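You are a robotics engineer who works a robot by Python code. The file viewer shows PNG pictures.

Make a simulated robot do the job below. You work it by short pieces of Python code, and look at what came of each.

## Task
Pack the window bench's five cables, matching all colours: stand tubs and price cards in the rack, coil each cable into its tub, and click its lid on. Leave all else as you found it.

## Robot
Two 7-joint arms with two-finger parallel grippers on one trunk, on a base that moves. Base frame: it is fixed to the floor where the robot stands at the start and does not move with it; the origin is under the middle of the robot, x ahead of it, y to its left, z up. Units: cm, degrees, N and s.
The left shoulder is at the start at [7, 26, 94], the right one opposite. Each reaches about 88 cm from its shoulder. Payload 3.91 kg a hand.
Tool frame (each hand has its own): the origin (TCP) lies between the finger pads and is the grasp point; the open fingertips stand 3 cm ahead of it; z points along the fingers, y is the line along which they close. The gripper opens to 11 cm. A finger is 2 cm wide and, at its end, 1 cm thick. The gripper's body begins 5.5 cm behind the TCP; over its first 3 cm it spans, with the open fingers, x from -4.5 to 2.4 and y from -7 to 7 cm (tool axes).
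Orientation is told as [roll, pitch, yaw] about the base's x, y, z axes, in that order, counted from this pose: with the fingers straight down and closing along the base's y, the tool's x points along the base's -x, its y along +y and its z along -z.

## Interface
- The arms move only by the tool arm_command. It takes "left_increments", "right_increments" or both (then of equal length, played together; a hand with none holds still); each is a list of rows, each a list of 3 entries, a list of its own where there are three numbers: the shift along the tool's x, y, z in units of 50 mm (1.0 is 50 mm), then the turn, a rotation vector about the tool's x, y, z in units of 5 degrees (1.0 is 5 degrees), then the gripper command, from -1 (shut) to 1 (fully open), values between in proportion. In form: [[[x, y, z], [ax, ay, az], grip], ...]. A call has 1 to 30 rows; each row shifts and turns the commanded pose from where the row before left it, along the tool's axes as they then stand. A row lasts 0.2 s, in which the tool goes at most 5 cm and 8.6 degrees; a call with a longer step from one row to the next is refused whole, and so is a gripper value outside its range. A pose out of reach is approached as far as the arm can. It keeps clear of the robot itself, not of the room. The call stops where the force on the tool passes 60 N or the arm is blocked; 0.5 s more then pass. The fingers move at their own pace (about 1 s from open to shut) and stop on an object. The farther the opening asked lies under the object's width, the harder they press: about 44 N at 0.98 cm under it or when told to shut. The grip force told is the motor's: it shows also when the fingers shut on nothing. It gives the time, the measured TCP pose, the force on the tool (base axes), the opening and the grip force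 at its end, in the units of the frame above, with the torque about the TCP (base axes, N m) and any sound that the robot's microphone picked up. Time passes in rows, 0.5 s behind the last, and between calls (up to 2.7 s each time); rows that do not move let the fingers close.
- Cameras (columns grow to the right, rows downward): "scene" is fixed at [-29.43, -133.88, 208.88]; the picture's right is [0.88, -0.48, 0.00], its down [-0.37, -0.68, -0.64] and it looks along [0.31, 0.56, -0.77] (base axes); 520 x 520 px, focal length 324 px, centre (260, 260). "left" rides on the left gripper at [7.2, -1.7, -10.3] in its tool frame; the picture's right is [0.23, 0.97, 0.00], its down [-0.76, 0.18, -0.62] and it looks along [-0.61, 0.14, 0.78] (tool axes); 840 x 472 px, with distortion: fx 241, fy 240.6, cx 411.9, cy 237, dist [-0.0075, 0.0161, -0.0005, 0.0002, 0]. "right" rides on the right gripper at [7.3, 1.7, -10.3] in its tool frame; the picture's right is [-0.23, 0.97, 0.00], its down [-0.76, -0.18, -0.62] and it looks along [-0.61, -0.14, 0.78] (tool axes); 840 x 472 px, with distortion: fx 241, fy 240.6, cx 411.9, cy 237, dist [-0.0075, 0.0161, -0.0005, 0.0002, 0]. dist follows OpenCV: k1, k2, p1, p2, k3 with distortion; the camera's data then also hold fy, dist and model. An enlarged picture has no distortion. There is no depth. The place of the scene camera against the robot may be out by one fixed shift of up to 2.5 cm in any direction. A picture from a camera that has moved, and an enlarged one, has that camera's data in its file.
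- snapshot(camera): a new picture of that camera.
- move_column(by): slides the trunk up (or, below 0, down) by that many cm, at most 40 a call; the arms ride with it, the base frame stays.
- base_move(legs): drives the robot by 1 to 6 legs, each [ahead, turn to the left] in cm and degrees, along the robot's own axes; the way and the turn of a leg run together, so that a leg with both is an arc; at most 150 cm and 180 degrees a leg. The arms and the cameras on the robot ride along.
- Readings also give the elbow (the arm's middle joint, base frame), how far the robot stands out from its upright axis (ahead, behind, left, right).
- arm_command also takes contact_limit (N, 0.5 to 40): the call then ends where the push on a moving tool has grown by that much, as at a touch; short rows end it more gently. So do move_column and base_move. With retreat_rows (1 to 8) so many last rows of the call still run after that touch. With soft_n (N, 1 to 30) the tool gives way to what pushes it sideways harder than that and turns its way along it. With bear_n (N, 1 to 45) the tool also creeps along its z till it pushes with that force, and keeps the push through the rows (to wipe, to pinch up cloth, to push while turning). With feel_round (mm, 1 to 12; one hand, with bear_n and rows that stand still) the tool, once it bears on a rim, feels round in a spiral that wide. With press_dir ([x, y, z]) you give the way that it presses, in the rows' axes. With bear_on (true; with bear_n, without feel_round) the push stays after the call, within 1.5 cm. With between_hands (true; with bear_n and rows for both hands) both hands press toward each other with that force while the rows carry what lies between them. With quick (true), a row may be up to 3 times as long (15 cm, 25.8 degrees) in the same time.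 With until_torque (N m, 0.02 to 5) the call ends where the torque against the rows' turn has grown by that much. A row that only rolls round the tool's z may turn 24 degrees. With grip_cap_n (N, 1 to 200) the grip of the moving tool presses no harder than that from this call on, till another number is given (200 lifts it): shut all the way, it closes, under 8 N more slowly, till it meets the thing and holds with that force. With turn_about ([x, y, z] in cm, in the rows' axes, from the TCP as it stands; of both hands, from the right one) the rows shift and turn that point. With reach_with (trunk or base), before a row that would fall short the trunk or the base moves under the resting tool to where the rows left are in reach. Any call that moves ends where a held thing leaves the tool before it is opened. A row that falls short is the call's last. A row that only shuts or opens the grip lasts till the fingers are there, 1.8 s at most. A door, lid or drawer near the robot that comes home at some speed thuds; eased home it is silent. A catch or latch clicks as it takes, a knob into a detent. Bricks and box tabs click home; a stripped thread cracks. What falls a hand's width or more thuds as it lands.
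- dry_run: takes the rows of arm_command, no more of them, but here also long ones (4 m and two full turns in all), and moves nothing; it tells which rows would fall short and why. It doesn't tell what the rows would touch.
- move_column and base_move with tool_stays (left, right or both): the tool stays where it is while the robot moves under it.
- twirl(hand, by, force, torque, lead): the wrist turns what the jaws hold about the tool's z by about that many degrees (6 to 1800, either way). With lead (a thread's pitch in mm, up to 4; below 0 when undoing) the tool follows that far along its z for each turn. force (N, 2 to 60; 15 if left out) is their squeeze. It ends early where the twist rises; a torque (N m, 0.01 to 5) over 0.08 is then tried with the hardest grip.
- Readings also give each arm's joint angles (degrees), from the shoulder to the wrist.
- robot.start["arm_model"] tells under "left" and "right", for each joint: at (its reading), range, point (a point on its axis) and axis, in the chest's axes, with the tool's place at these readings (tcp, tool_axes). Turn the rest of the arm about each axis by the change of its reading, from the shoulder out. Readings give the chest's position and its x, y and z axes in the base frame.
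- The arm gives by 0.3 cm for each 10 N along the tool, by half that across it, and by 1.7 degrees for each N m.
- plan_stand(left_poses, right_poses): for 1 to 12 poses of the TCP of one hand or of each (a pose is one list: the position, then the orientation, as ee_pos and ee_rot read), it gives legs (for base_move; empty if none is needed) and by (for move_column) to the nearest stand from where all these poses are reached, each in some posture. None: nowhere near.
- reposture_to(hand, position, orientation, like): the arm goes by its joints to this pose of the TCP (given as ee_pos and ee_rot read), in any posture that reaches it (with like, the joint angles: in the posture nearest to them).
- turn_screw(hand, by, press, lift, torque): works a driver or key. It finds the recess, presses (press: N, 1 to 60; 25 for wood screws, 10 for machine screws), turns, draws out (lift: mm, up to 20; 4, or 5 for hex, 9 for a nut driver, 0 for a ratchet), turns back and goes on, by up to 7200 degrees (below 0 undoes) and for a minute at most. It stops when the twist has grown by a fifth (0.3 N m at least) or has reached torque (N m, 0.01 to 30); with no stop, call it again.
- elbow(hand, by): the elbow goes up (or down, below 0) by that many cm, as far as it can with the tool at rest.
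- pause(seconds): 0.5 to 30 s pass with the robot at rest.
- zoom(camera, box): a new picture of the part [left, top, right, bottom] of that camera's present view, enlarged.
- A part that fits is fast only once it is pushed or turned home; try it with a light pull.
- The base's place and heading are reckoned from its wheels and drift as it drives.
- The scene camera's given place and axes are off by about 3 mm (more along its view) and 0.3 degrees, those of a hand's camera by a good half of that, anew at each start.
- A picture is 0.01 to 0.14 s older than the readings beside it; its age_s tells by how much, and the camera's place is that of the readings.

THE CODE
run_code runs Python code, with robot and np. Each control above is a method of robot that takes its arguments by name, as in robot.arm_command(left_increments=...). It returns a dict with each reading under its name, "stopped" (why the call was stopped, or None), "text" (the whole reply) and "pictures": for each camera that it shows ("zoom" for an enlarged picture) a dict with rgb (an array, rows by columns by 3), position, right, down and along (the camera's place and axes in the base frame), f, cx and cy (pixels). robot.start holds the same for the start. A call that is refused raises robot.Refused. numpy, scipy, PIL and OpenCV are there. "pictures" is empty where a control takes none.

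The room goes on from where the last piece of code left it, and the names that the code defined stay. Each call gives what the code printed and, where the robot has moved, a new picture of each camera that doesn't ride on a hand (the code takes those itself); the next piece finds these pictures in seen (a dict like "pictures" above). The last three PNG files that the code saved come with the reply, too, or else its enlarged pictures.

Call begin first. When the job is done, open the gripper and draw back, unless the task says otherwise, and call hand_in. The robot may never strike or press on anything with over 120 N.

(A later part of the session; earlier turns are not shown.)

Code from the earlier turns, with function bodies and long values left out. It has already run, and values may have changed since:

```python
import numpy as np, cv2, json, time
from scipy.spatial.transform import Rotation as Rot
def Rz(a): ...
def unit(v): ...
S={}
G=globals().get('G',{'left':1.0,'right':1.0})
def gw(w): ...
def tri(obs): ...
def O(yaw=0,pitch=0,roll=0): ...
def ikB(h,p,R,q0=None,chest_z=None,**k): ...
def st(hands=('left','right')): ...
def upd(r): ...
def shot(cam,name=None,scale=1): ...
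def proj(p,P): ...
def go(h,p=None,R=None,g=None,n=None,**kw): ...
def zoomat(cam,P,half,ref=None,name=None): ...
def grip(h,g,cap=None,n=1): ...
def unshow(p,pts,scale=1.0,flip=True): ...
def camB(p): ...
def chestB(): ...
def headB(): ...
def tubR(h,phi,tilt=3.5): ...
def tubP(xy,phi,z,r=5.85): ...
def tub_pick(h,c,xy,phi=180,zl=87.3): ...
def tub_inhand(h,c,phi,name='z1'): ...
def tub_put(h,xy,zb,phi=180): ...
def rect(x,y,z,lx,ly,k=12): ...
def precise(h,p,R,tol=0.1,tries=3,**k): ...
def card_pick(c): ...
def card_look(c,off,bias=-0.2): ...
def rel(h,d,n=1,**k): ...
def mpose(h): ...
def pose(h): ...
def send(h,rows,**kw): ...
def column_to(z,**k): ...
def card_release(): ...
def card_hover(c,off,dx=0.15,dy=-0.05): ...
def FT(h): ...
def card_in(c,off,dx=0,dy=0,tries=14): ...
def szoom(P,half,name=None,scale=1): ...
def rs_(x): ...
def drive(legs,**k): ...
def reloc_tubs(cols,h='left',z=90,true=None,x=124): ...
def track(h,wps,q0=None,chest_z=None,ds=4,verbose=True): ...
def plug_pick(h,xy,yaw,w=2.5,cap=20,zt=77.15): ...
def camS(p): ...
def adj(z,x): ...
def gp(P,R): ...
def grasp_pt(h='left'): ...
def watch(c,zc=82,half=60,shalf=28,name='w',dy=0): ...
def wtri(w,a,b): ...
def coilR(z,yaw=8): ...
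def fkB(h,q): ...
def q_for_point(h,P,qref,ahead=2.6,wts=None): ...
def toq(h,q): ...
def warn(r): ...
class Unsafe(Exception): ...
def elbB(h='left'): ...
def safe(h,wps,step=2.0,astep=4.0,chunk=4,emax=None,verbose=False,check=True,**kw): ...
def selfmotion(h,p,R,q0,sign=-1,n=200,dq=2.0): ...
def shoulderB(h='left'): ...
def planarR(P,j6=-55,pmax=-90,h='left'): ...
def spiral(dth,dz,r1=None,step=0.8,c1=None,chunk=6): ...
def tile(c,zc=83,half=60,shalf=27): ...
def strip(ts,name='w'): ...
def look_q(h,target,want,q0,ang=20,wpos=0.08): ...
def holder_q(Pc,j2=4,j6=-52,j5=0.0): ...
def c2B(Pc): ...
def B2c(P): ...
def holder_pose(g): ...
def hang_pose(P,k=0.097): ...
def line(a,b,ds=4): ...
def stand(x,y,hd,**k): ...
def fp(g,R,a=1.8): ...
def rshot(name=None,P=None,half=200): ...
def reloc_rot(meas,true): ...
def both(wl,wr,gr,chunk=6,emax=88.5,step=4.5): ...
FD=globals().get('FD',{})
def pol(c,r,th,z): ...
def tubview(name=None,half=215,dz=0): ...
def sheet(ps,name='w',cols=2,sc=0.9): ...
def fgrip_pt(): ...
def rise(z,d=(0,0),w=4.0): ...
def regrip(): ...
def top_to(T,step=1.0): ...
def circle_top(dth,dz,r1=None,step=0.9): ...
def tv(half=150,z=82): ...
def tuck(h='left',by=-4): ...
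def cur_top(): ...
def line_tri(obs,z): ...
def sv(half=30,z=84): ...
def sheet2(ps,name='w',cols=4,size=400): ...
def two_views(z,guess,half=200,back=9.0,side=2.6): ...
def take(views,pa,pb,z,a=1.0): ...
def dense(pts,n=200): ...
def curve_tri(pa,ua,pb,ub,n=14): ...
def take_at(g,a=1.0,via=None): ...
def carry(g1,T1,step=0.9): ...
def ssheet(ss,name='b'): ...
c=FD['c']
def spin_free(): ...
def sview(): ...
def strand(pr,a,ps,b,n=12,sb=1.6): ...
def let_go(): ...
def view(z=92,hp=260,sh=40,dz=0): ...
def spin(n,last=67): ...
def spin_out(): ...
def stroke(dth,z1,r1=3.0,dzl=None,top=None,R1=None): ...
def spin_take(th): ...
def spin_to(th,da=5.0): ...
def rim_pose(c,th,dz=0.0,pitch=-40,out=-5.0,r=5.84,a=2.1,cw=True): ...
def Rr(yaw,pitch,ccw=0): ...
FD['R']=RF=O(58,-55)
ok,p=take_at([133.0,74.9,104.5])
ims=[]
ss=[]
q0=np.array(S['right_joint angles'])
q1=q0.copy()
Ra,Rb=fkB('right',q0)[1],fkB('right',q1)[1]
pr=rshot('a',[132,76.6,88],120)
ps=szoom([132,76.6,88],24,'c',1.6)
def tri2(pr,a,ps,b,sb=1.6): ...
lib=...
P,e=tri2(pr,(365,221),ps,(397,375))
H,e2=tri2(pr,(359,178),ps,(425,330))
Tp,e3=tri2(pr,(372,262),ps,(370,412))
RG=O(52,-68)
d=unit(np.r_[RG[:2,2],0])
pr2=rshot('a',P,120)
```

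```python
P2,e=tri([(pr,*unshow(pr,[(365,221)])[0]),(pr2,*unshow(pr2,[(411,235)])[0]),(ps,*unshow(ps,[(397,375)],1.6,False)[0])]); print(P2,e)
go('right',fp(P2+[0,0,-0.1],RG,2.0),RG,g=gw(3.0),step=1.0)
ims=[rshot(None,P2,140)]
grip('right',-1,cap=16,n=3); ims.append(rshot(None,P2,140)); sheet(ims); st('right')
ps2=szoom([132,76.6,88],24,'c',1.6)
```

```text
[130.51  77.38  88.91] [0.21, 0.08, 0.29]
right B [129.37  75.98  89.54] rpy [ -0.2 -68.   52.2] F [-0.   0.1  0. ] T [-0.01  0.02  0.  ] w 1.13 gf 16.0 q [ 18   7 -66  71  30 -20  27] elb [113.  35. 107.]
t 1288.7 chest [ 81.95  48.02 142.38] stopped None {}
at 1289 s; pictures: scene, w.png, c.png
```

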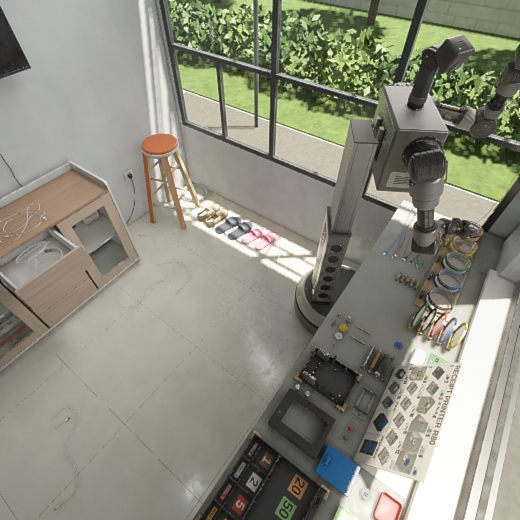

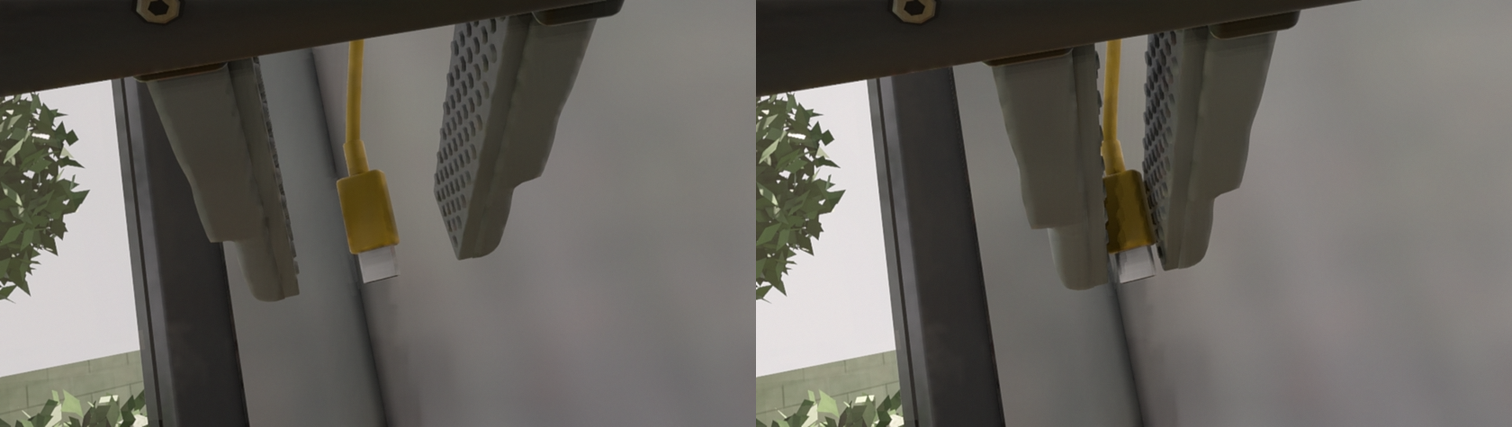

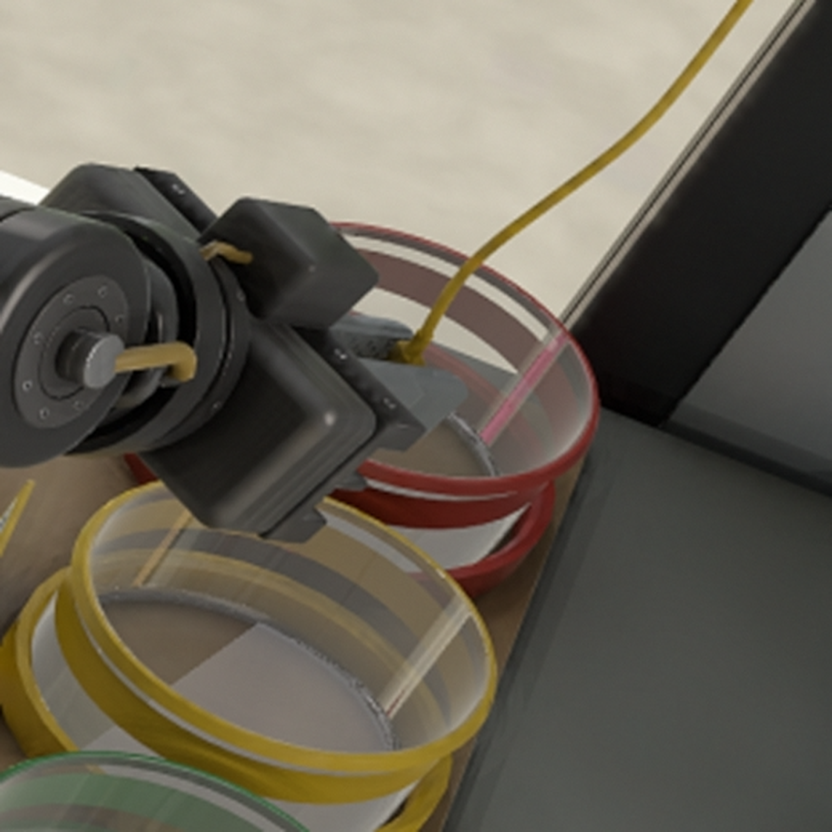

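```python
p,R=pose('right'); off=R.T@(H-p); print('hinge',off)
add='''
MM=np.diag([1.,-1.,1.])
def holderR(h,g):
    c,Rc=chestB(); Pc=B2c(g)
    if h=='left': return Rc@holder_q(Pc)[1]
    return Rc@MM@holder_q(MM@Pc)[1]@MM
def hpose(h,T,off,roll=0):
    R=holderR(h,T)@Rz(roll); return np.array(T,float)-R@np.array(off,float),R
def fine(h,wps,step=2.0,astep=4.0):
    p,R=pose(h); out=[]
    for P,R1 in wps:
        P=np.array(P,float); rv=Rot.from_matrix(R.T@R1).as_rotvec(); n=max(1,int(np.ceil(max(np.linalg.norm(P-p)/step,np.degrees(np.linalg.norm(rv))/astep))))
        out+=[(p+(P-p)*s,R@Rot.from_rotvec(rv*s).as_matrix()) for s in np.linspace(0,1,n+1)[1:]]; p,R=P,R1
    return out
def duo(w,chunk=6,verbose=False):
    """w: {hand: pose list}; the shorter list is stretched"""
    n=max(len(v) for v in w.values()); W={}
    for h,v in w.items():
        v=[pose(h)]+list(v); o=[]
        for s in np.linspace(0,len(v)-1,n+1)[1:]:
            i=min(int(s),len(v)-2); f=s-i; (p0,R0_),(p1,R1)=v[i],v[i+1]
            o.append((p0+(p1-p0)*f,R0_@Rot.from_rotvec(Rot.from_matrix(R0_.T@R1).as_rotvec()*f).as_matrix()))
        W[h]=o
    for i in range(0,n,chunk):
        both(W['left'][i:i+chunk],W['right'][i:i+chunk],G['right'],chunk=chunk)
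        if verbose: print('  L',np.round(S['left_joint angles']).astype(int),elbB().round(0),'R',np.round(S['right_joint angles']).astype(int),elbB('right').round(0))
        if elbB('right')[0]>135: raise Unsafe('right elbow %s'%elbB('right'))
'''
lib+=add; exec(add)
def rp(T,R): return np.array(T,float)-R@off,R
safe('right',[rp([131,73,97],O(54,-76)@Rz(-20)),rp([131,66,108],O(58,-86)@Rz(-70)),hpose('right',[131,62,120],off,-120)],step=1.5,astep=5,chunk=6,verbose=True)
ps=szoom([131,70,125],80,'c',1.6); st()
```

```text
hinge [-1.64 -0.06  1.2 ]
    [130.5  71.5  95.8] q [ 20  18 -73  87  37 -20   8] elb [117.  28. 108.]
    [131.1  67.5 102.1] q [ 23  28 -79 101  44 -22 -19] elb [121.  23. 111.]
    [131.6  63.8 108.7] q [ 26  37 -82 114  47 -22 -48] elb [124.  19. 114.]
    [131.4  61.5 116. ] q [ 26  37 -79 128  57 -33 -90] elb [124.  19. 114.]
    [131.3  60.1 120.8] q [  24   34  -76  136   64  -36 -120] elb [123.  20. 113.]
left B [126.43  76.87 178.31] rpy [-179.9  -49.4  176.2] F [ 0.6 -0.6 -0.7] T [ 0.02  0.02 -0.01] w 1.4 gf 16.8 q [ 76  -8 -17 112 -10 -52  33] elb [110.  88. 136.]
right B [131.31  60.1  120.78] rpy [-89.8  30.  138.2] F [0.4 0.  0.3] T [-0.01 -0.    0.  ] w 1.13 gf 16.1 q [  24   34  -76  136   64  -36 -120] elb [123.  21. 113.]
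t 1296.9 chest [ 82.11  48.   142.42] stopped None {}
at 1297 s; pictures: scene, c.png
```

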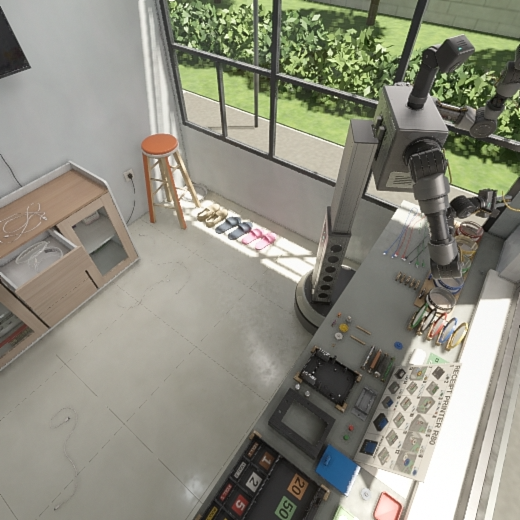

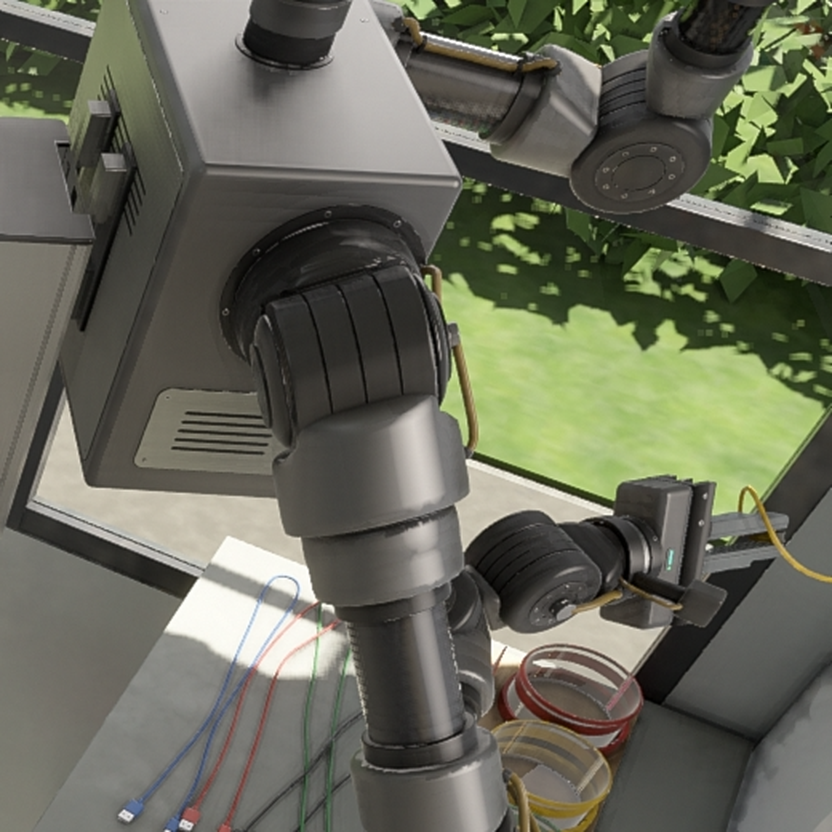

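```python
pr=shot('right','a',1.5); ps=szoom([135,66,118],30,'c',1.6)
```

```text
at 1298 s; pictures: a.png, c.png
```

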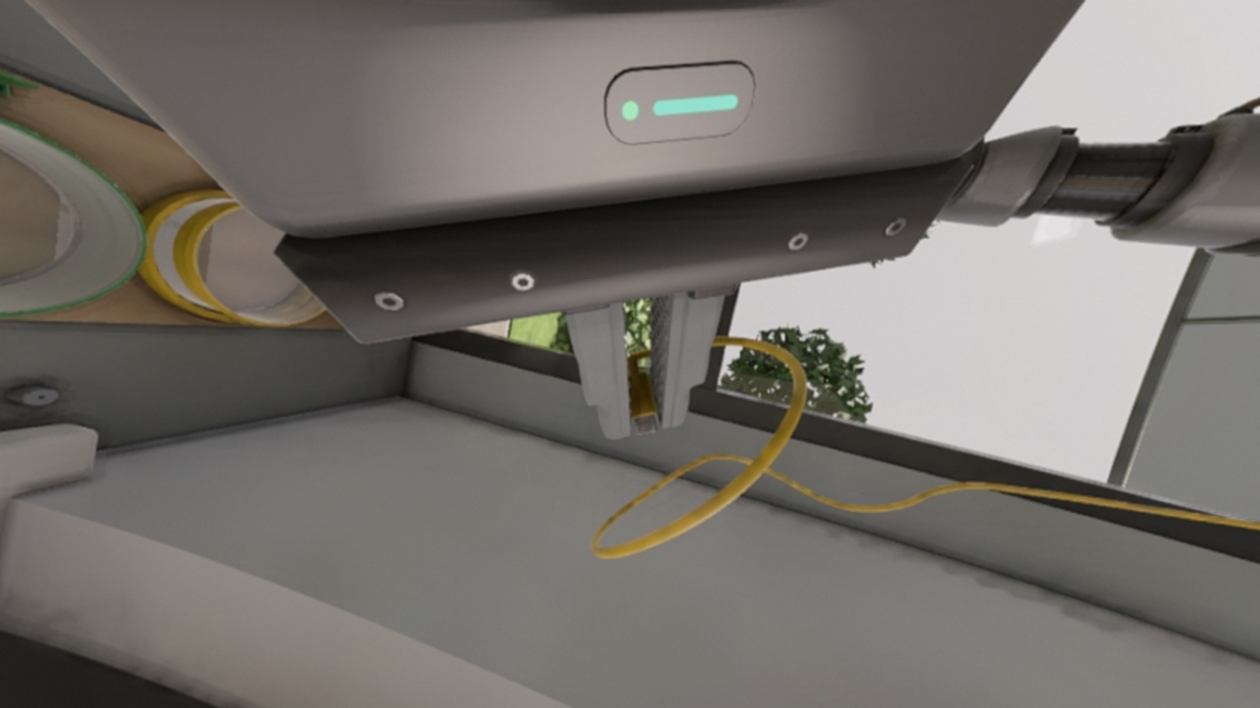

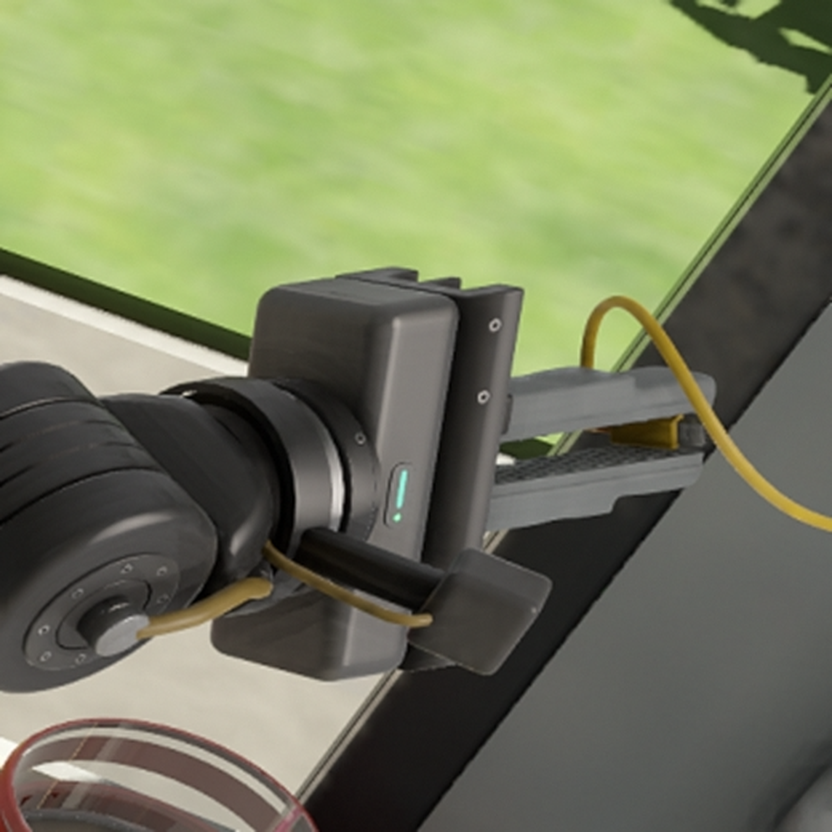

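```python
safe('right',[hpose('right',[131,62.5,121],off,-60),hpose('right',[131.5,63,122],off,0)],step=1.5,astep=7,chunk=9)
tuck('right',-5)
safe('right',[hpose('right',[132,64,123],off,70),hpose('right',[132,64,124],off,135)],step=1.5,astep=7,chunk=10,verbose=True)
pr=shot('right','a',1.5); ps=szoom([135,66,118],30,'c',1.6)
```

```text
tuck right [123.8  22.  112.4] -> [114.9  21.1 107.8] [  9  25 -52 134  40 -37   0]
    [130.1  63.9 122.3] q [ 11  21 -52 135  40 -41  60] elb [115.  24. 107.]
    [130.3  63.9 125. ] q [ 15  20 -52 138  43 -46 123] elb [116.  25. 108.]
    [130.4  63.8 125.2] q [ 16  20 -53 138  44 -47 129] elb [117.  26. 108.]
at 1310 s; pictures: scene, a.png, c.png
```

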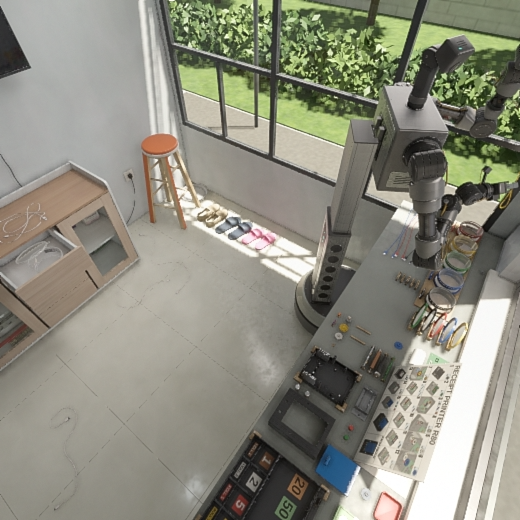

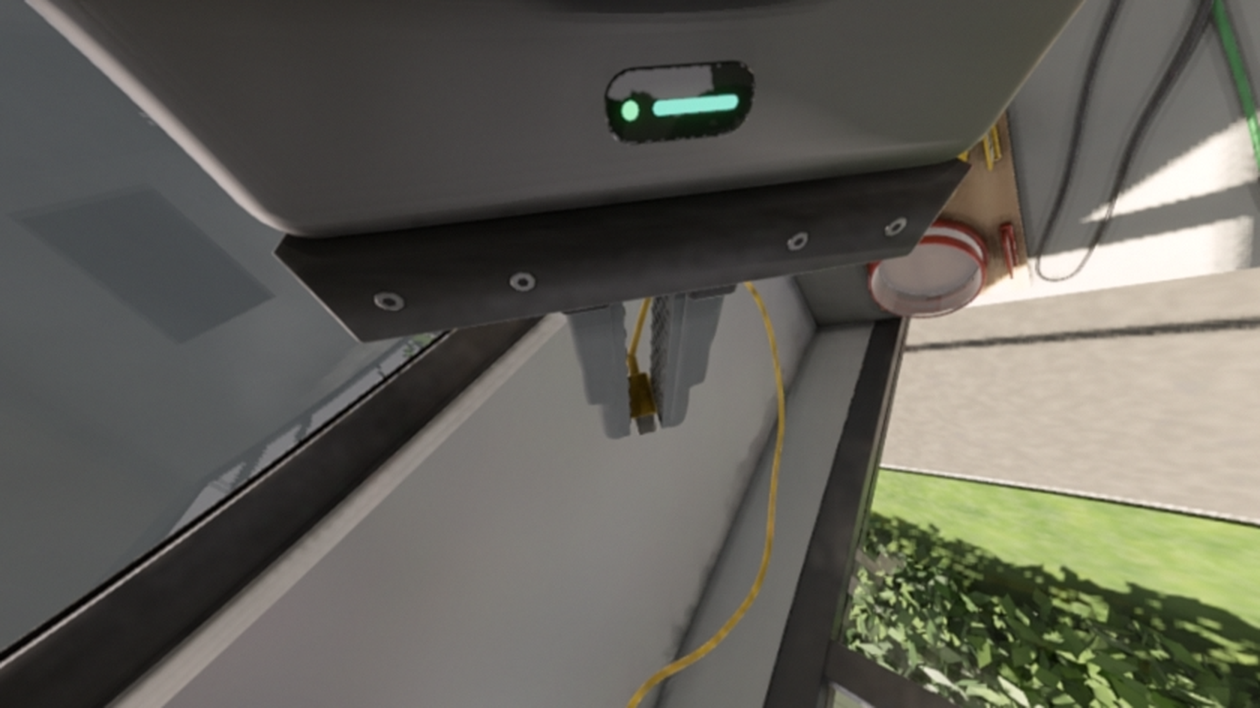

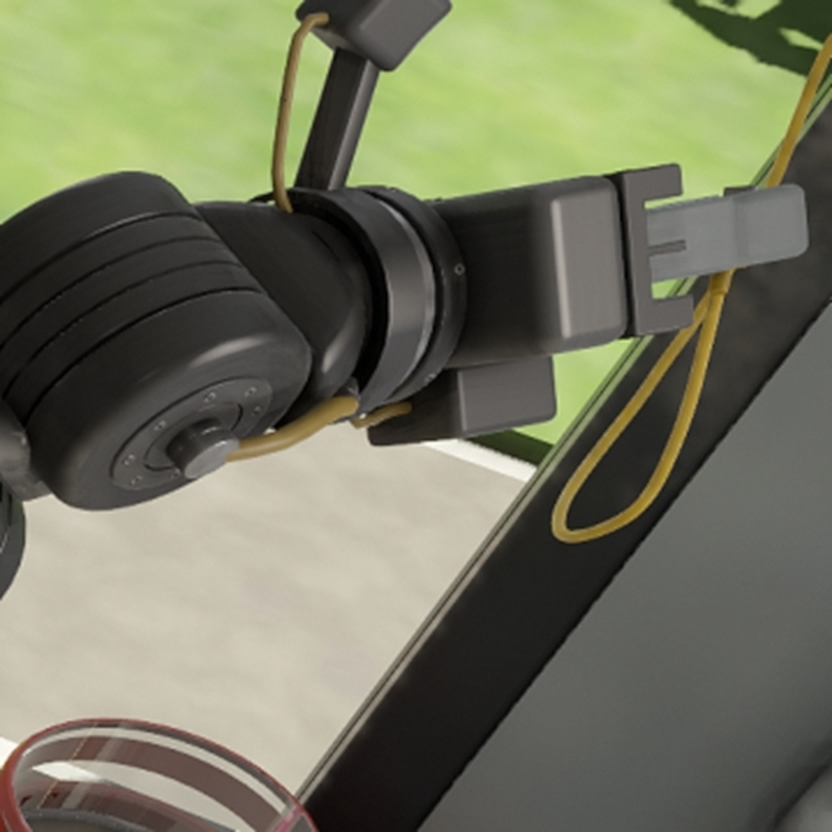

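```python
FD['off']=off; FD['hroll']=135
wr=[hpose('right',T,off,135) for T in line([132,64,124],[133,64,150],2.5)]
wl=[hang_pose(T) for T in line([132,76.6,180],[132,79,142],2)]
duo({'left':wl,'right':wr},verbose=True); ss=[szoom([131,70,125],80)]
wr=[hpose('right',T,off,135) for T in line([133,64,150],[133,68,172],2.5)]
wl=[hang_pose(T) for T in line([132,79,142],[132,79,112],2)]
duo({'left':wl,'right':wr},verbose=True); ss.append(szoom([131,74,105],45)); ssheet(ss); pl=shot('left','a',1.2)
```

```text
L [ 61  -5 -20 122 -12 -52  34] [107.  88. 127.] R [ 21  15 -48 143  44 -53 122] [118.  30. 108.]
  L [ 46  -2 -23 129 -10 -52  28] [102.  86. 118.] R [ 21   6 -30 144  17 -54 134] [116.  35. 108.]
  L [ 33  -1 -25 130  -7 -52  21] [ 96.  84. 112.] R [ 28   0 -19 143  -1 -54 146] [119.  40. 110.]
  L [ 29   0 -26 130  -7 -52  18] [ 94.  83. 111.] R [ 32  -1 -19 143   0 -55 146] [120.  42. 112.]
  L [ 20   0 -27 125  -4 -52  13] [ 89.  81. 108.] R [ 46   1 -20 137  -1 -54 154] [126.  45. 118.]
  L [  9   3 -28 114  -1 -30   7] [ 82.  79. 105.] R [ 60  -1 -20 129  -3 -54 161] [130.  48. 126.]
  L [  6   3 -29 106   0 -19   6] [ 80.  78. 105.] R [ 66  -1 -19 124  -5 -53 164] [131.  49. 130.]
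at 1325 s; pictures: scene, b.png, a.png
```

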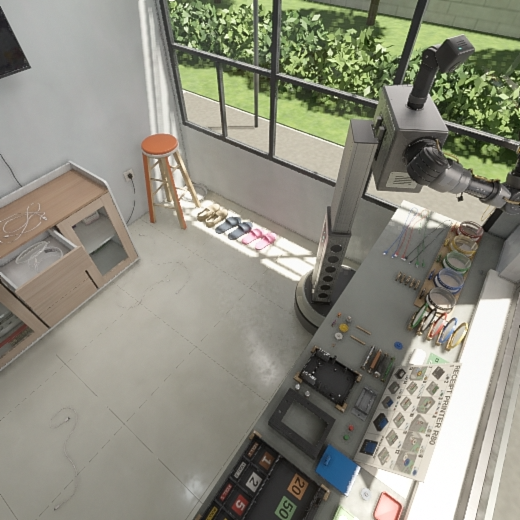

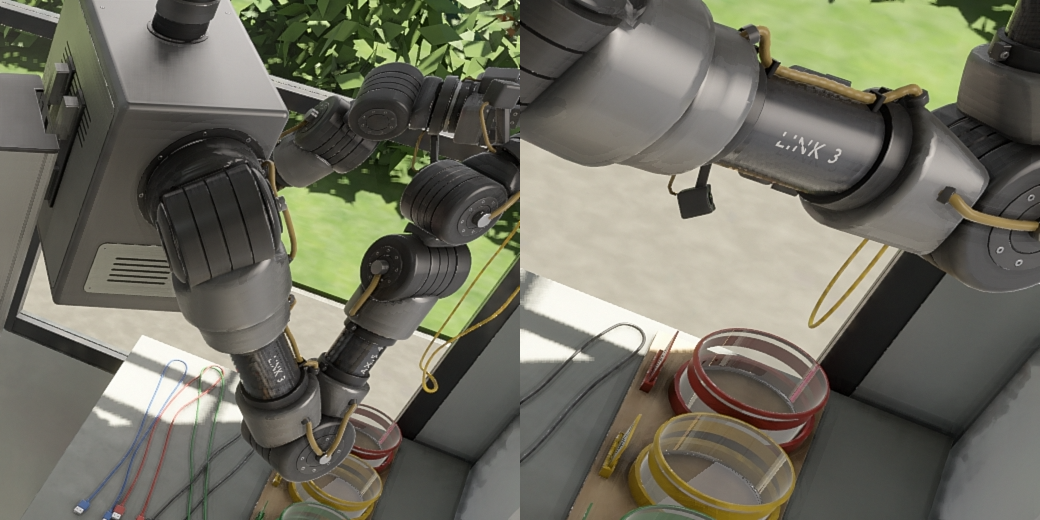

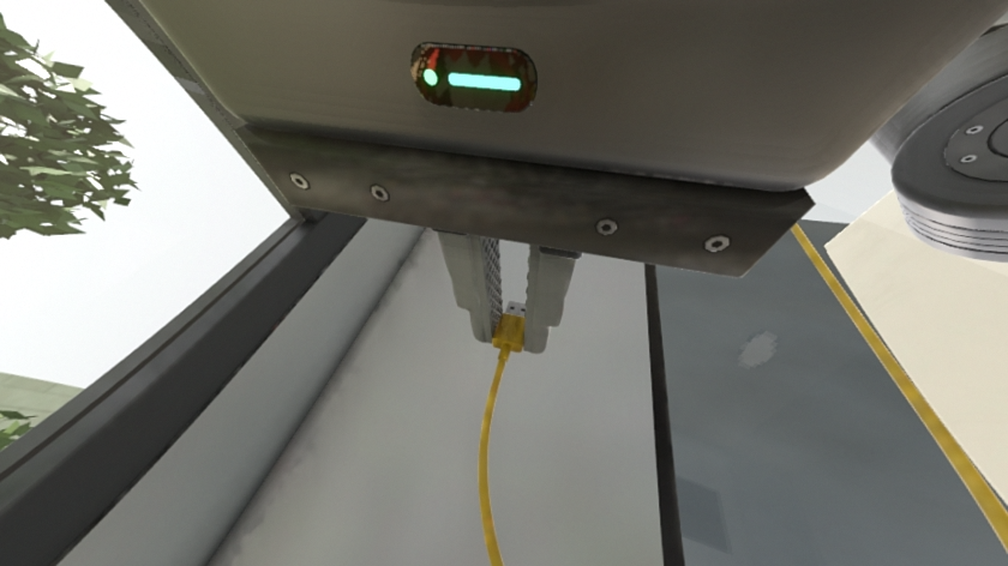

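```python
FD['hroll']=115
wr=[hpose('right',T,off,r) for T,r in zip(line([133,68,172],[132.5,71,174],1),np.linspace(130,115,4))]
R1=O(0,-85)@Rz(-90)
wl=fine('left',[(gp([132,80,98],R1),R1)],1.5,6)
duo({'left':wl,'right':wr},chunk=8,verbose=True); ss=[szoom([131,74,95],35)]
wr=[hpose('right',T,off,115) for T in line([132.5,71,174],[132,76.6,174],1)]
R2=O(0,-75)@Rz(-160)
wl=fine('left',[(gp([132,77.5,87],R2),R2)],1.5,6)
duo({'left':wl,'right':wr},chunk=8,verbose=True); ss.append(szoom([131,74,95],35)); ssheet(ss); pl=shot('left','a',1.2); FD['top']=np.array([132,76.6,174.]); st()
```

```text
L [  2  -2 -20  96  -9 -11  45] [ 80.  75. 105.] R [ 68  -2 -21 121  -2 -53 153] [131.  50. 131.]
  L [  2  -7  -8  83 -21  -3  83] [ 81.  72. 105.] R [ 71  -2 -23 118  -1 -53 145] [132.  49. 132.]
  L [  3  -9  -9  71 -17   0 124] [ 83.  71. 105.] R [ 72  -4 -25 113  -3 -52 148] [131.  52. 134.]
  L [  5  -9 -10  64 -17   1 146] [ 84.  72. 106.] R [ 74  -5 -26 111  -2 -53 147] [131.  52. 135.]
left B [129.49  77.46  87.69] rpy [-51.9  65.1 125.5] F [-0.   0.1  0.3] T [-0.03  0.   -0.02] w 1.41 gf 17.1 q [  5  -9 -10  64 -17   1 146] elb [ 84.  73. 106.]
right B [130.02  76.02 173.9 ] rpy [128.2  20.2 -11.4] F [ 0.   0.5 -0.4] T [ 0.    0.01 -0.02] w 1.13 gf 16.2 q [ 74  -5 -26 111  -2 -53 147] elb [130.  53. 135.]
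t 1332.8 chest [ 82.03  48.09 142.46] stopped None {}
at 1333 s; pictures: scene, b.png, a.png
```

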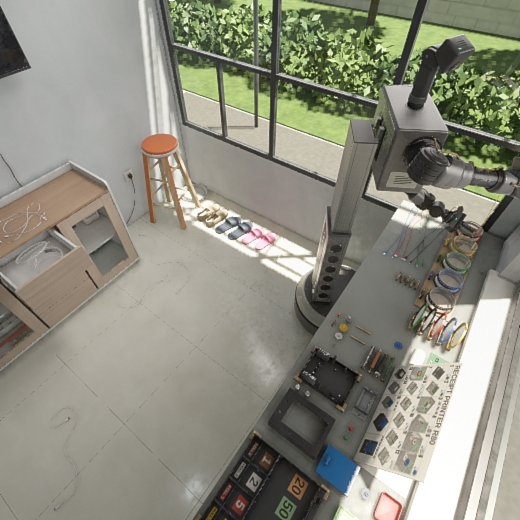

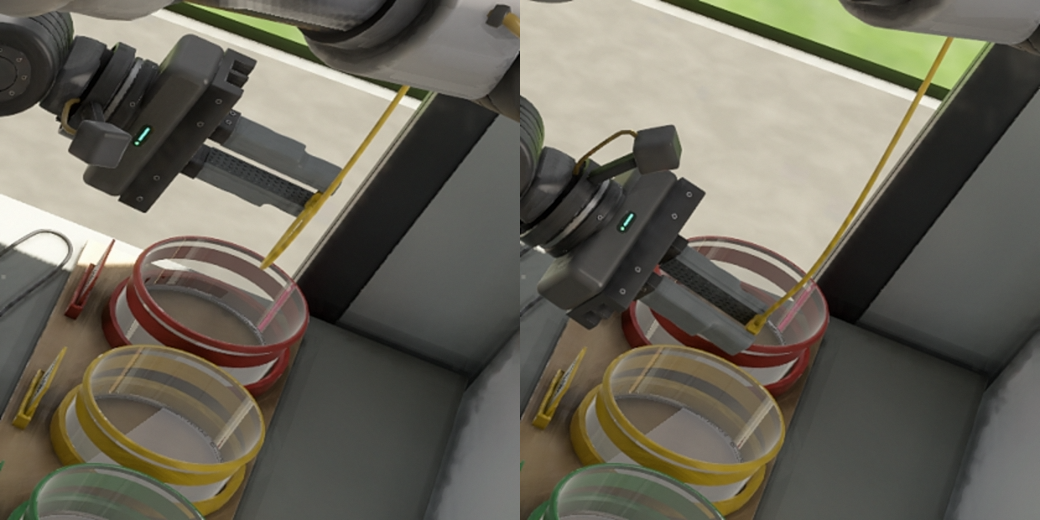

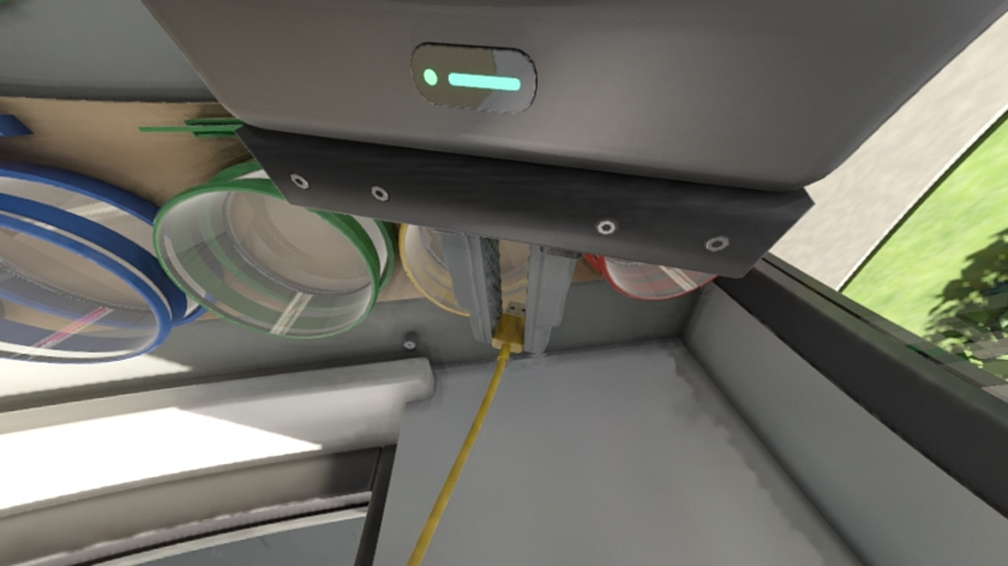

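```python
add='''
def HT(): return FD['HT']
def HS(): return 'left' if FD['HT']=='right' else 'right'
def MS(): return 1 if HS()=='right' else -1
def top_pose(T): return hpose(HT(),T,FD['off'],FD['hroll'])
def top_to(T,step=1.0):
    T=np.array(T,float); safe(HT(),[top_pose(P) for P in line(FD['top'],T,2)],step=step,chunk=8,emax=88.5); FD['top']=T
def Rs(dyaw=0,pitch=-55,ccw=0): return Rr(headB()+28*MS()+dyaw,pitch,ccw)
def sshot(name=None,P=None,half=200):
    p=shot(HS()); return zoomat(HS(),P,half,p,name)
def tubview(name=None,half=260,dz=0): return sshot(name,np.r_[FD['c'],79.5+dz],half)
def gpt():
    p,R=pose(HS()); return p+FD['a']*R[:,2]
def stroke(dth,z1,r1=3.0,dzl=None,top=None,R1=None):
    """one hand carries the gripped strand round and down; the other follows down with the plug"""
    c=FD['c']; p,R0_=pose(HS()); g0=gpt(); R1=R0_ if R1 is None else R1; rv=Rot.from_matrix(R0_.T@R1).as_rotvec()
    r0=np.hypot(*(g0[:2]-c)); th0=np.degrees(np.arctan2(g0[1]-c[1],g0[0]-c[0])); dz=g0[2]-z1
    dzl=dz if dzl is None else dzl
    n=int(np.ceil(max(np.hypot(np.hypot(dz,r1-r0),np.radians(dth)*r1)/0.9,abs(dzl)/0.9,np.degrees(np.linalg.norm(rv))/4,1))); wt=[]; ws=[]; T0=np.array(FD['top'],float)
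    T1=np.r_[pol(c,FD.get('rtop',2.0),th0+dth,0)[:2] if top is None else top,T0[2]-dzl]
    for s in np.linspace(0,1,n+1)[1:]:
        R=R0_@Rot.from_rotvec(rv*s).as_matrix()
        ws.append((fp(pol(c,r0+(r1-r0)*s,th0+dth*s,g0[2]-dz*s),R,FD['a']),R)); wt.append(top_pose(T0+(T1-T0)*s))
    duo({HT():wt,HS():ws},chunk=8); FD['top']=T1; FD['th']=th0+dth
    print('stroke to th',round(FD['th']%360),'z',round(z1,1),'top',T1.round(1),'elb',elbB().round(0),elbB('right').round(0),'F',FT(HS())[0].round(1))
def carry(g1,T1,R1=None):
    h=HS(); R1=pose(h)[1] if R1 is None else R1; T1=np.array(T1,float)
    duo({h:fine(h,[(fp(g1,R1,FD['a']),R1)],0.9,4),HT():[top_pose(T) for T in line(FD['top'],T1,0.9)]},chunk=8); FD['top']=T1
def take_at(g,R=None,a=1.0,via=None):
    h=HS(); R=Rs() if R is None else R; d=unit(np.r_[R[:2,2],0]); g=np.array(g,float); FD['a']=a
    safe(h,([(fp(via,R),R,gw(8))] if via is not None else [])+[(fp(g-9*d,R),R,gw(8))],step=2.5,astep=6,chunk=5,emax=88.5)
    safe(h,[(fp(g,R,a),R)],step=1.5,chunk=10,emax=88.5)
    p=sshot(None,g+[0,0,-2],200); grip(h,-1,cap=12,n=2); w=S[h+'_gripper_width']; print('w',w); return w>0.12,p
def let_go(w=8):
    h=HS(); grip(h,gw(w),n=2); p,R=pose(h); d=unit(np.r_[-R[:2,0],0]); up=max(1.5,85.5-p[2])
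    safe(h,[(p-4*d+[0,0,up],R,gw(w)),(p-9*d+[0,0,up+2.5],R,gw(8))],step=1.5,chunk=8,emax=88.5)
def view(z=92,hp=260,sh=40,dz=0):
    c=FD['c']; m=MS(); P=np.r_[c,0]+Rz(headB())@np.array([-17.4,-6.1*m,0])+[0,0,96+dz]
    safe(HS(),[(P,O(headB()+16*m,-45),gw(8))],step=2.5,astep=5,chunk=5,emax=88.5)
    pr=sshot('a',np.r_[c,z],hp); ps=szoom(np.r_[c,z+2],sh,'c',1.6); return pr,ps
'''
lib+=add; exec(add)
FD['HT']='right'
top_to([132,77,175.5])
grip('left',gw(4),n=3); p,R=pose('left')
safe('left',[(p+[-7,0,1],R),(p+[-13,0,7],R)],step=1.5,emax=88.5)
p,_=pose('left'); safe('left',[(p+[0,0,2],O(5,-62)@Rz(-80)),(p+[-1,0,2],O(10,-50))],step=2,astep=7,chunk=6,emax=88.5,verbose=True)
top_to([132,76.6,168]); upd(robot.pause(seconds=3)); pr,ps=view(z=92,sh=45)
```

```text
[116.5  77.4  95.6] q [-15   2 -15 106 -15 -24 120] elb [ 69.  71. 105.]
    [116.5  77.4  96.6] q [-14   4 -23 111  -1 -34  78] elb [ 69.  73. 105.]
    [116.   77.4  96.6] q [-10  10 -31 114   5 -46  44] elb [ 69.  77. 105.]
    [115.5  77.4  96.6] q [ -5  13 -42 115  22 -54   2] elb [ 71.  79. 105.]
at 1354 s; pictures: scene, a.png, c.png
```

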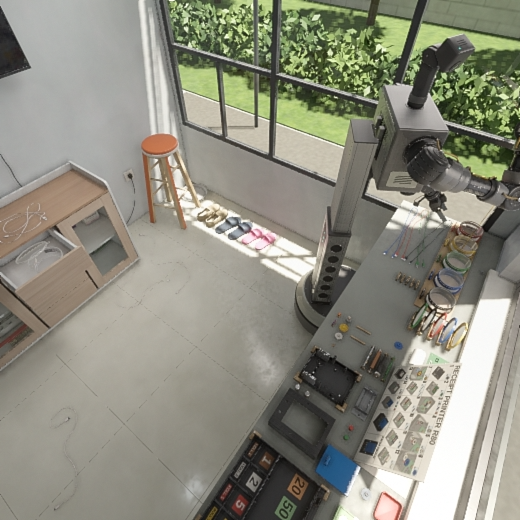

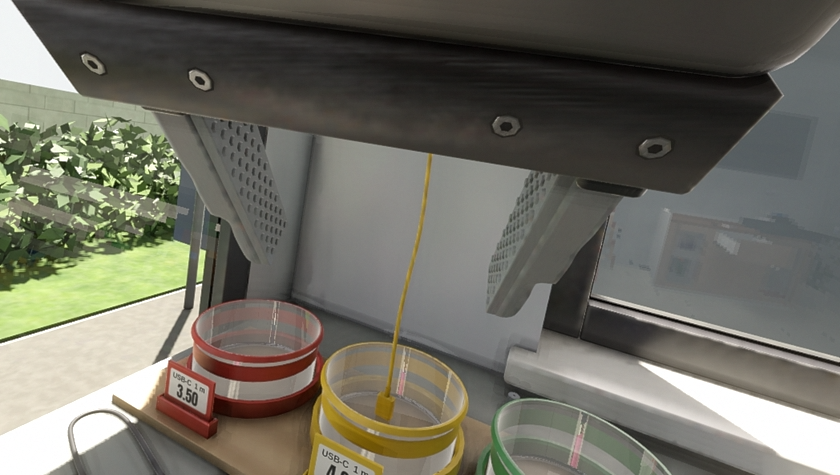

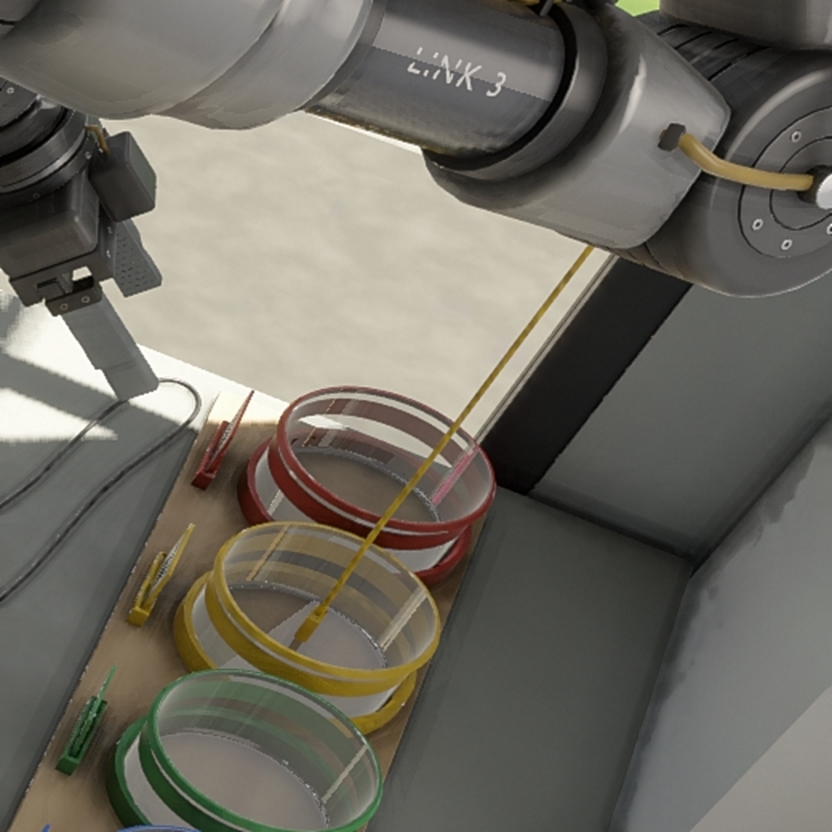

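```python
cv=strand(pr,[(384,405),(389,380),(395,345),(405,290),(416,240),(425,195),(430,157)],ps,[(308,625),(330,595),(370,540),(420,475),(470,405),(530,325),(590,247)],n=8)
print(tri2(pr,(383,419),ps,(293,648)))
```

```text
[[132.   77.1  77.1   0.    0.    0.5  97.5]
 [132.   77.1  80.4   0.    3.3   0.5  99.6]
 [132.   77.1  83.5   0.    6.4   0.5  97.8]
 [132.1  77.1  86.6   0.    9.5   0.5  89.7]
 [132.1  77.   89.6   0.   12.5   0.4  83.1]
 [132.1  76.9  92.6   0.   15.5   0.3  88.2]
 [132.1  76.8  95.5   0.1  18.4   0.2  90. ]
 [132.1  77.   98.3   0.   21.3   0.4  82.4]]
(array([132.15,  76.88,  75.38]), [0.35, 0.35])
at 1354 s; pictures: none, as the robot has not moved
```

```python
top_to([132,76.6,168.8])
ok,p=take_at([132.1,77.0,105.0],Rs(28)); ims=[p]; ss=[]
def sz(half=24,z=82): return szoom(np.r_[FD['c'],z],half)
lib+='''
def sz(half=24,z=82): return szoom(np.r_[FD['c'],z],half)
'''
if ok:
    carry(pol(c,3.8,30,104.6),pol(c,2,30,168.0)); upd(robot.pause(seconds=1)); ss.append(sz())
    stroke(-110,98.0,3.8,R1=Rs(5)); ss.append(sz())
    stroke(-110,91.5,3.6,R1=Rs(-20,-52,-10)); ims.append(tubview(dz=1)); ss.append(sz())
sheet(ims); ssheet(ss)
```

```text
Traceback (most recent call last):
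  File "code191", line 2, in <module>
    ok,p=take_at([132.1,77.0,105.0],Rs(28)); ims=[p]; ss=[]
         ~~~~~~~^^^^^^^^^^^^^^^^^^^^^^^^^^^
Short: left: left hand would fall short: row 5 (row 5: the arm would meet the robot's body; short by 2.3 cm and 3.0 degrees; another posture of the arm reaches the last pose; with reach_with the robot looks for a place from which the rows are in reach)
at 1354 s; pictures: scene
```

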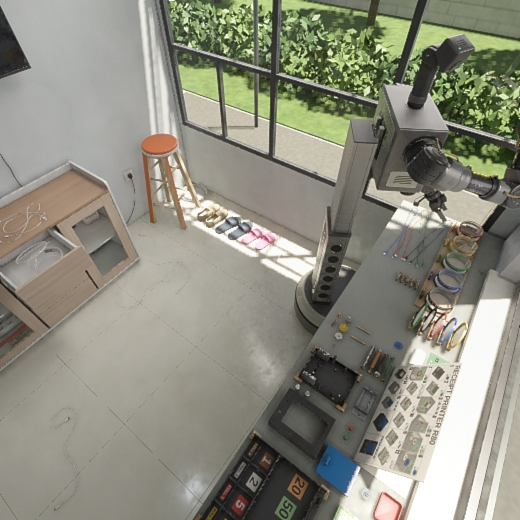

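```python
st('left')
ok,p=take_at([132.1,77.0,105.0],Rs(5)); ims=[p]; ss=[]
def sz(half=24,z=82): return szoom(np.r_[FD['c'],z],half)
lib+='''
def sz(half=24,z=82): return szoom(np.r_[FD['c'],z],half)
'''
if ok:
    carry(pol(c,3.8,30,104.6),pol(c,2,30,167.7),Rs(12,-52,15)); upd(robot.pause(seconds=1)); ss.append(sz())
    stroke(-110,98.0,3.8,R1=Rs(0,-52,0)); ss.append(sz())
    stroke(-110,91.5,3.6,R1=Rs(-20,-50,-15)); ims.append(tubview(dz=1)); ss.append(sz())
sheet(ims); ssheet(ss)
```

```text
left B [113.99  73.12  95.98] rpy [ -0.  -45.   14.3] F [ 0.4  0.2 -0.3] T [ 0.01 -0.   -0.01] w 8.03 gf 0.1 q [ -8   4 -48 114  47 -55 -20] elb [ 72.  73. 105.]
t 1354.1 chest [ 82.09  48.03 142.56] stopped None {}
w 0.21
stroke to th 280 z 98.0 top [132.4  74.6 161.1] elb [ 86.  76. 106.] [129.  47. 123.] F [-0.2  0.5  0.6]
stroke to th 170 z 91.5 top [130.1  76.9 154.6] elb [ 84.  85. 107.] [127.  46. 120.] F [ 0.  -0.2 -0.8]
at 1377 s; pictures: scene, w.png, b.png
```

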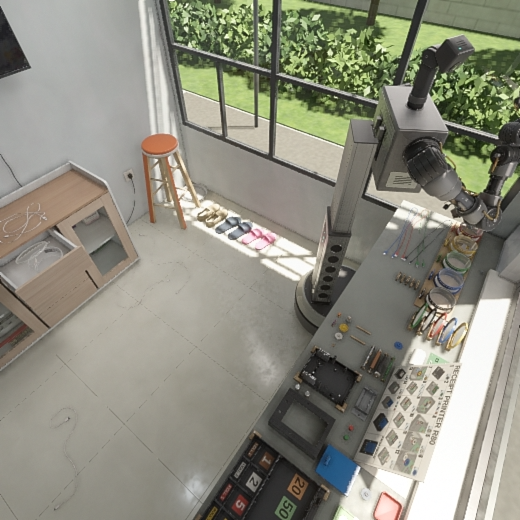

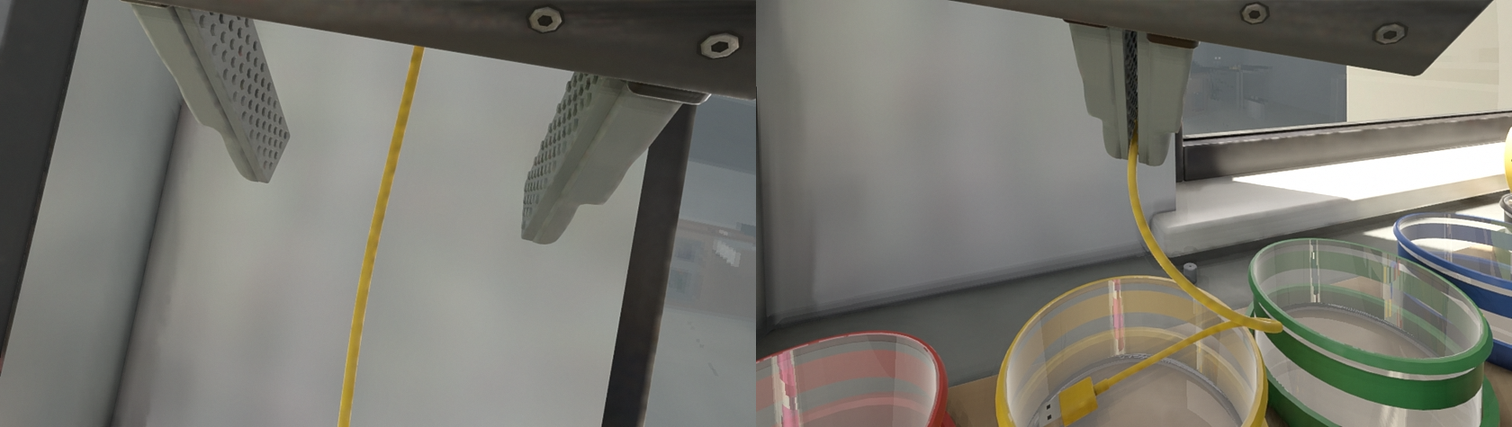

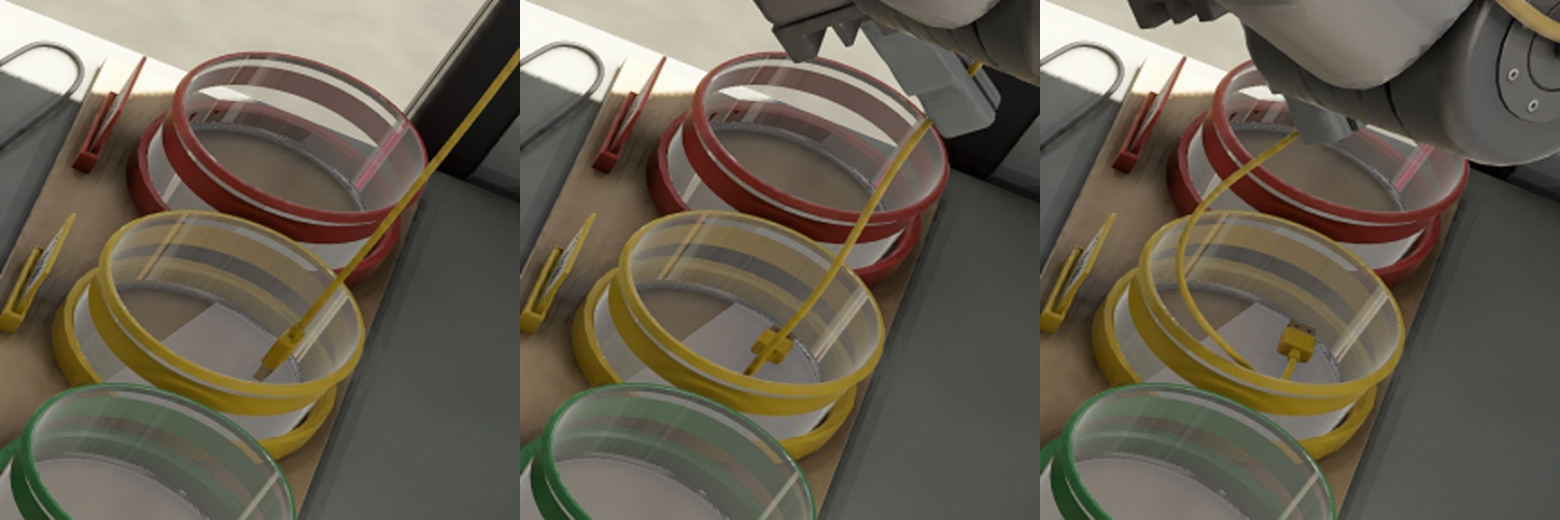

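```python
ims=[];ss=[]
stroke(-55,92.0,4.5,R1=Rs(-22,-48,-35)); ims.append(tubview(dz=1,half=300)); ss.append(sz())
stroke(-45,89.5,4.2,R1=Rs(-22,-44,-55)); ims.append(tubview(dz=1,half=300)); ss.append(sz())
sheet(ims); ssheet(ss)
```

```text
Traceback (most recent call last):
  File "code193", line 2, in <module>
    stroke(-55,92.0,4.5,R1=Rs(-22,-48,-35)); ims.append(tubview(dz=1,half=300)); ss.append(sz())
    ~~~~~~^^^^^^^^^^^^^^^^^^^^^^^^^^^^^^^^^
Unsafe: elbow [ 86.55  89.45 109.61]
at 1379 s; pictures: scene
```

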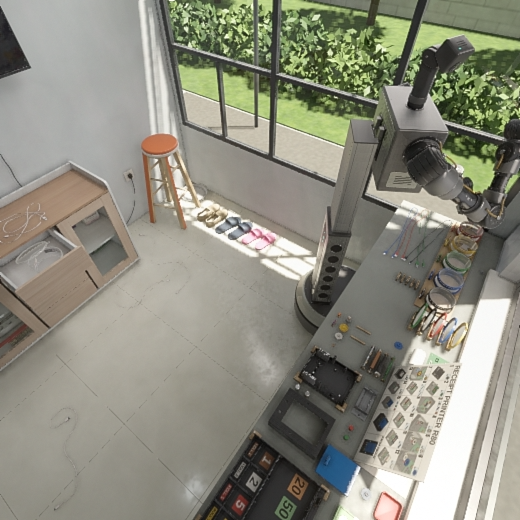

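```python
add='''
def sync_top():
    p,R=pose(HT()); FD['top']=p+R@FD['off']
'''
lib+=add; exec(add)
sync_top(); tuck('left',-3); st('left'); print(gpt(),FD['top'])
ims=[tubview(dz=1,half=300)];ss=[sz()]
stroke(-45,89.5,4.2,R1=Rs(-8,-44,-65)); ims.append(tubview(dz=1,half=300)); ss.append(sz())
sheet(ims); ssheet(ss)
```

```text
tuck left [ 86.5  89.4 109.6] -> [ 86.9  82.4 107.5] [ 18   3 -15  77 -43 -40 -25]
left B [129.62  80.78  92.65] rpy [ 32.6 -37.3 -66. ] F [-0.9  0.5  0. ] T [ 0.    0.   -0.01] w 0.21 gf 24.7 q [ 18   3 -15  77 -43 -40 -25] elb [ 87.  83. 107.]
t 1380.4 chest [ 82.15  47.88 142.45] stopped None {}
[130.32  80.54  91.98] [131.25  78.42 155.15]
stroke to th 69 z 89.5 top [132.8  78.5 152.7] elb [ 89.  83. 108.] [126.  46. 120.] F [-0.5 -0.4  0.5]
at 1383 s; pictures: scene, w.png, b.png
```

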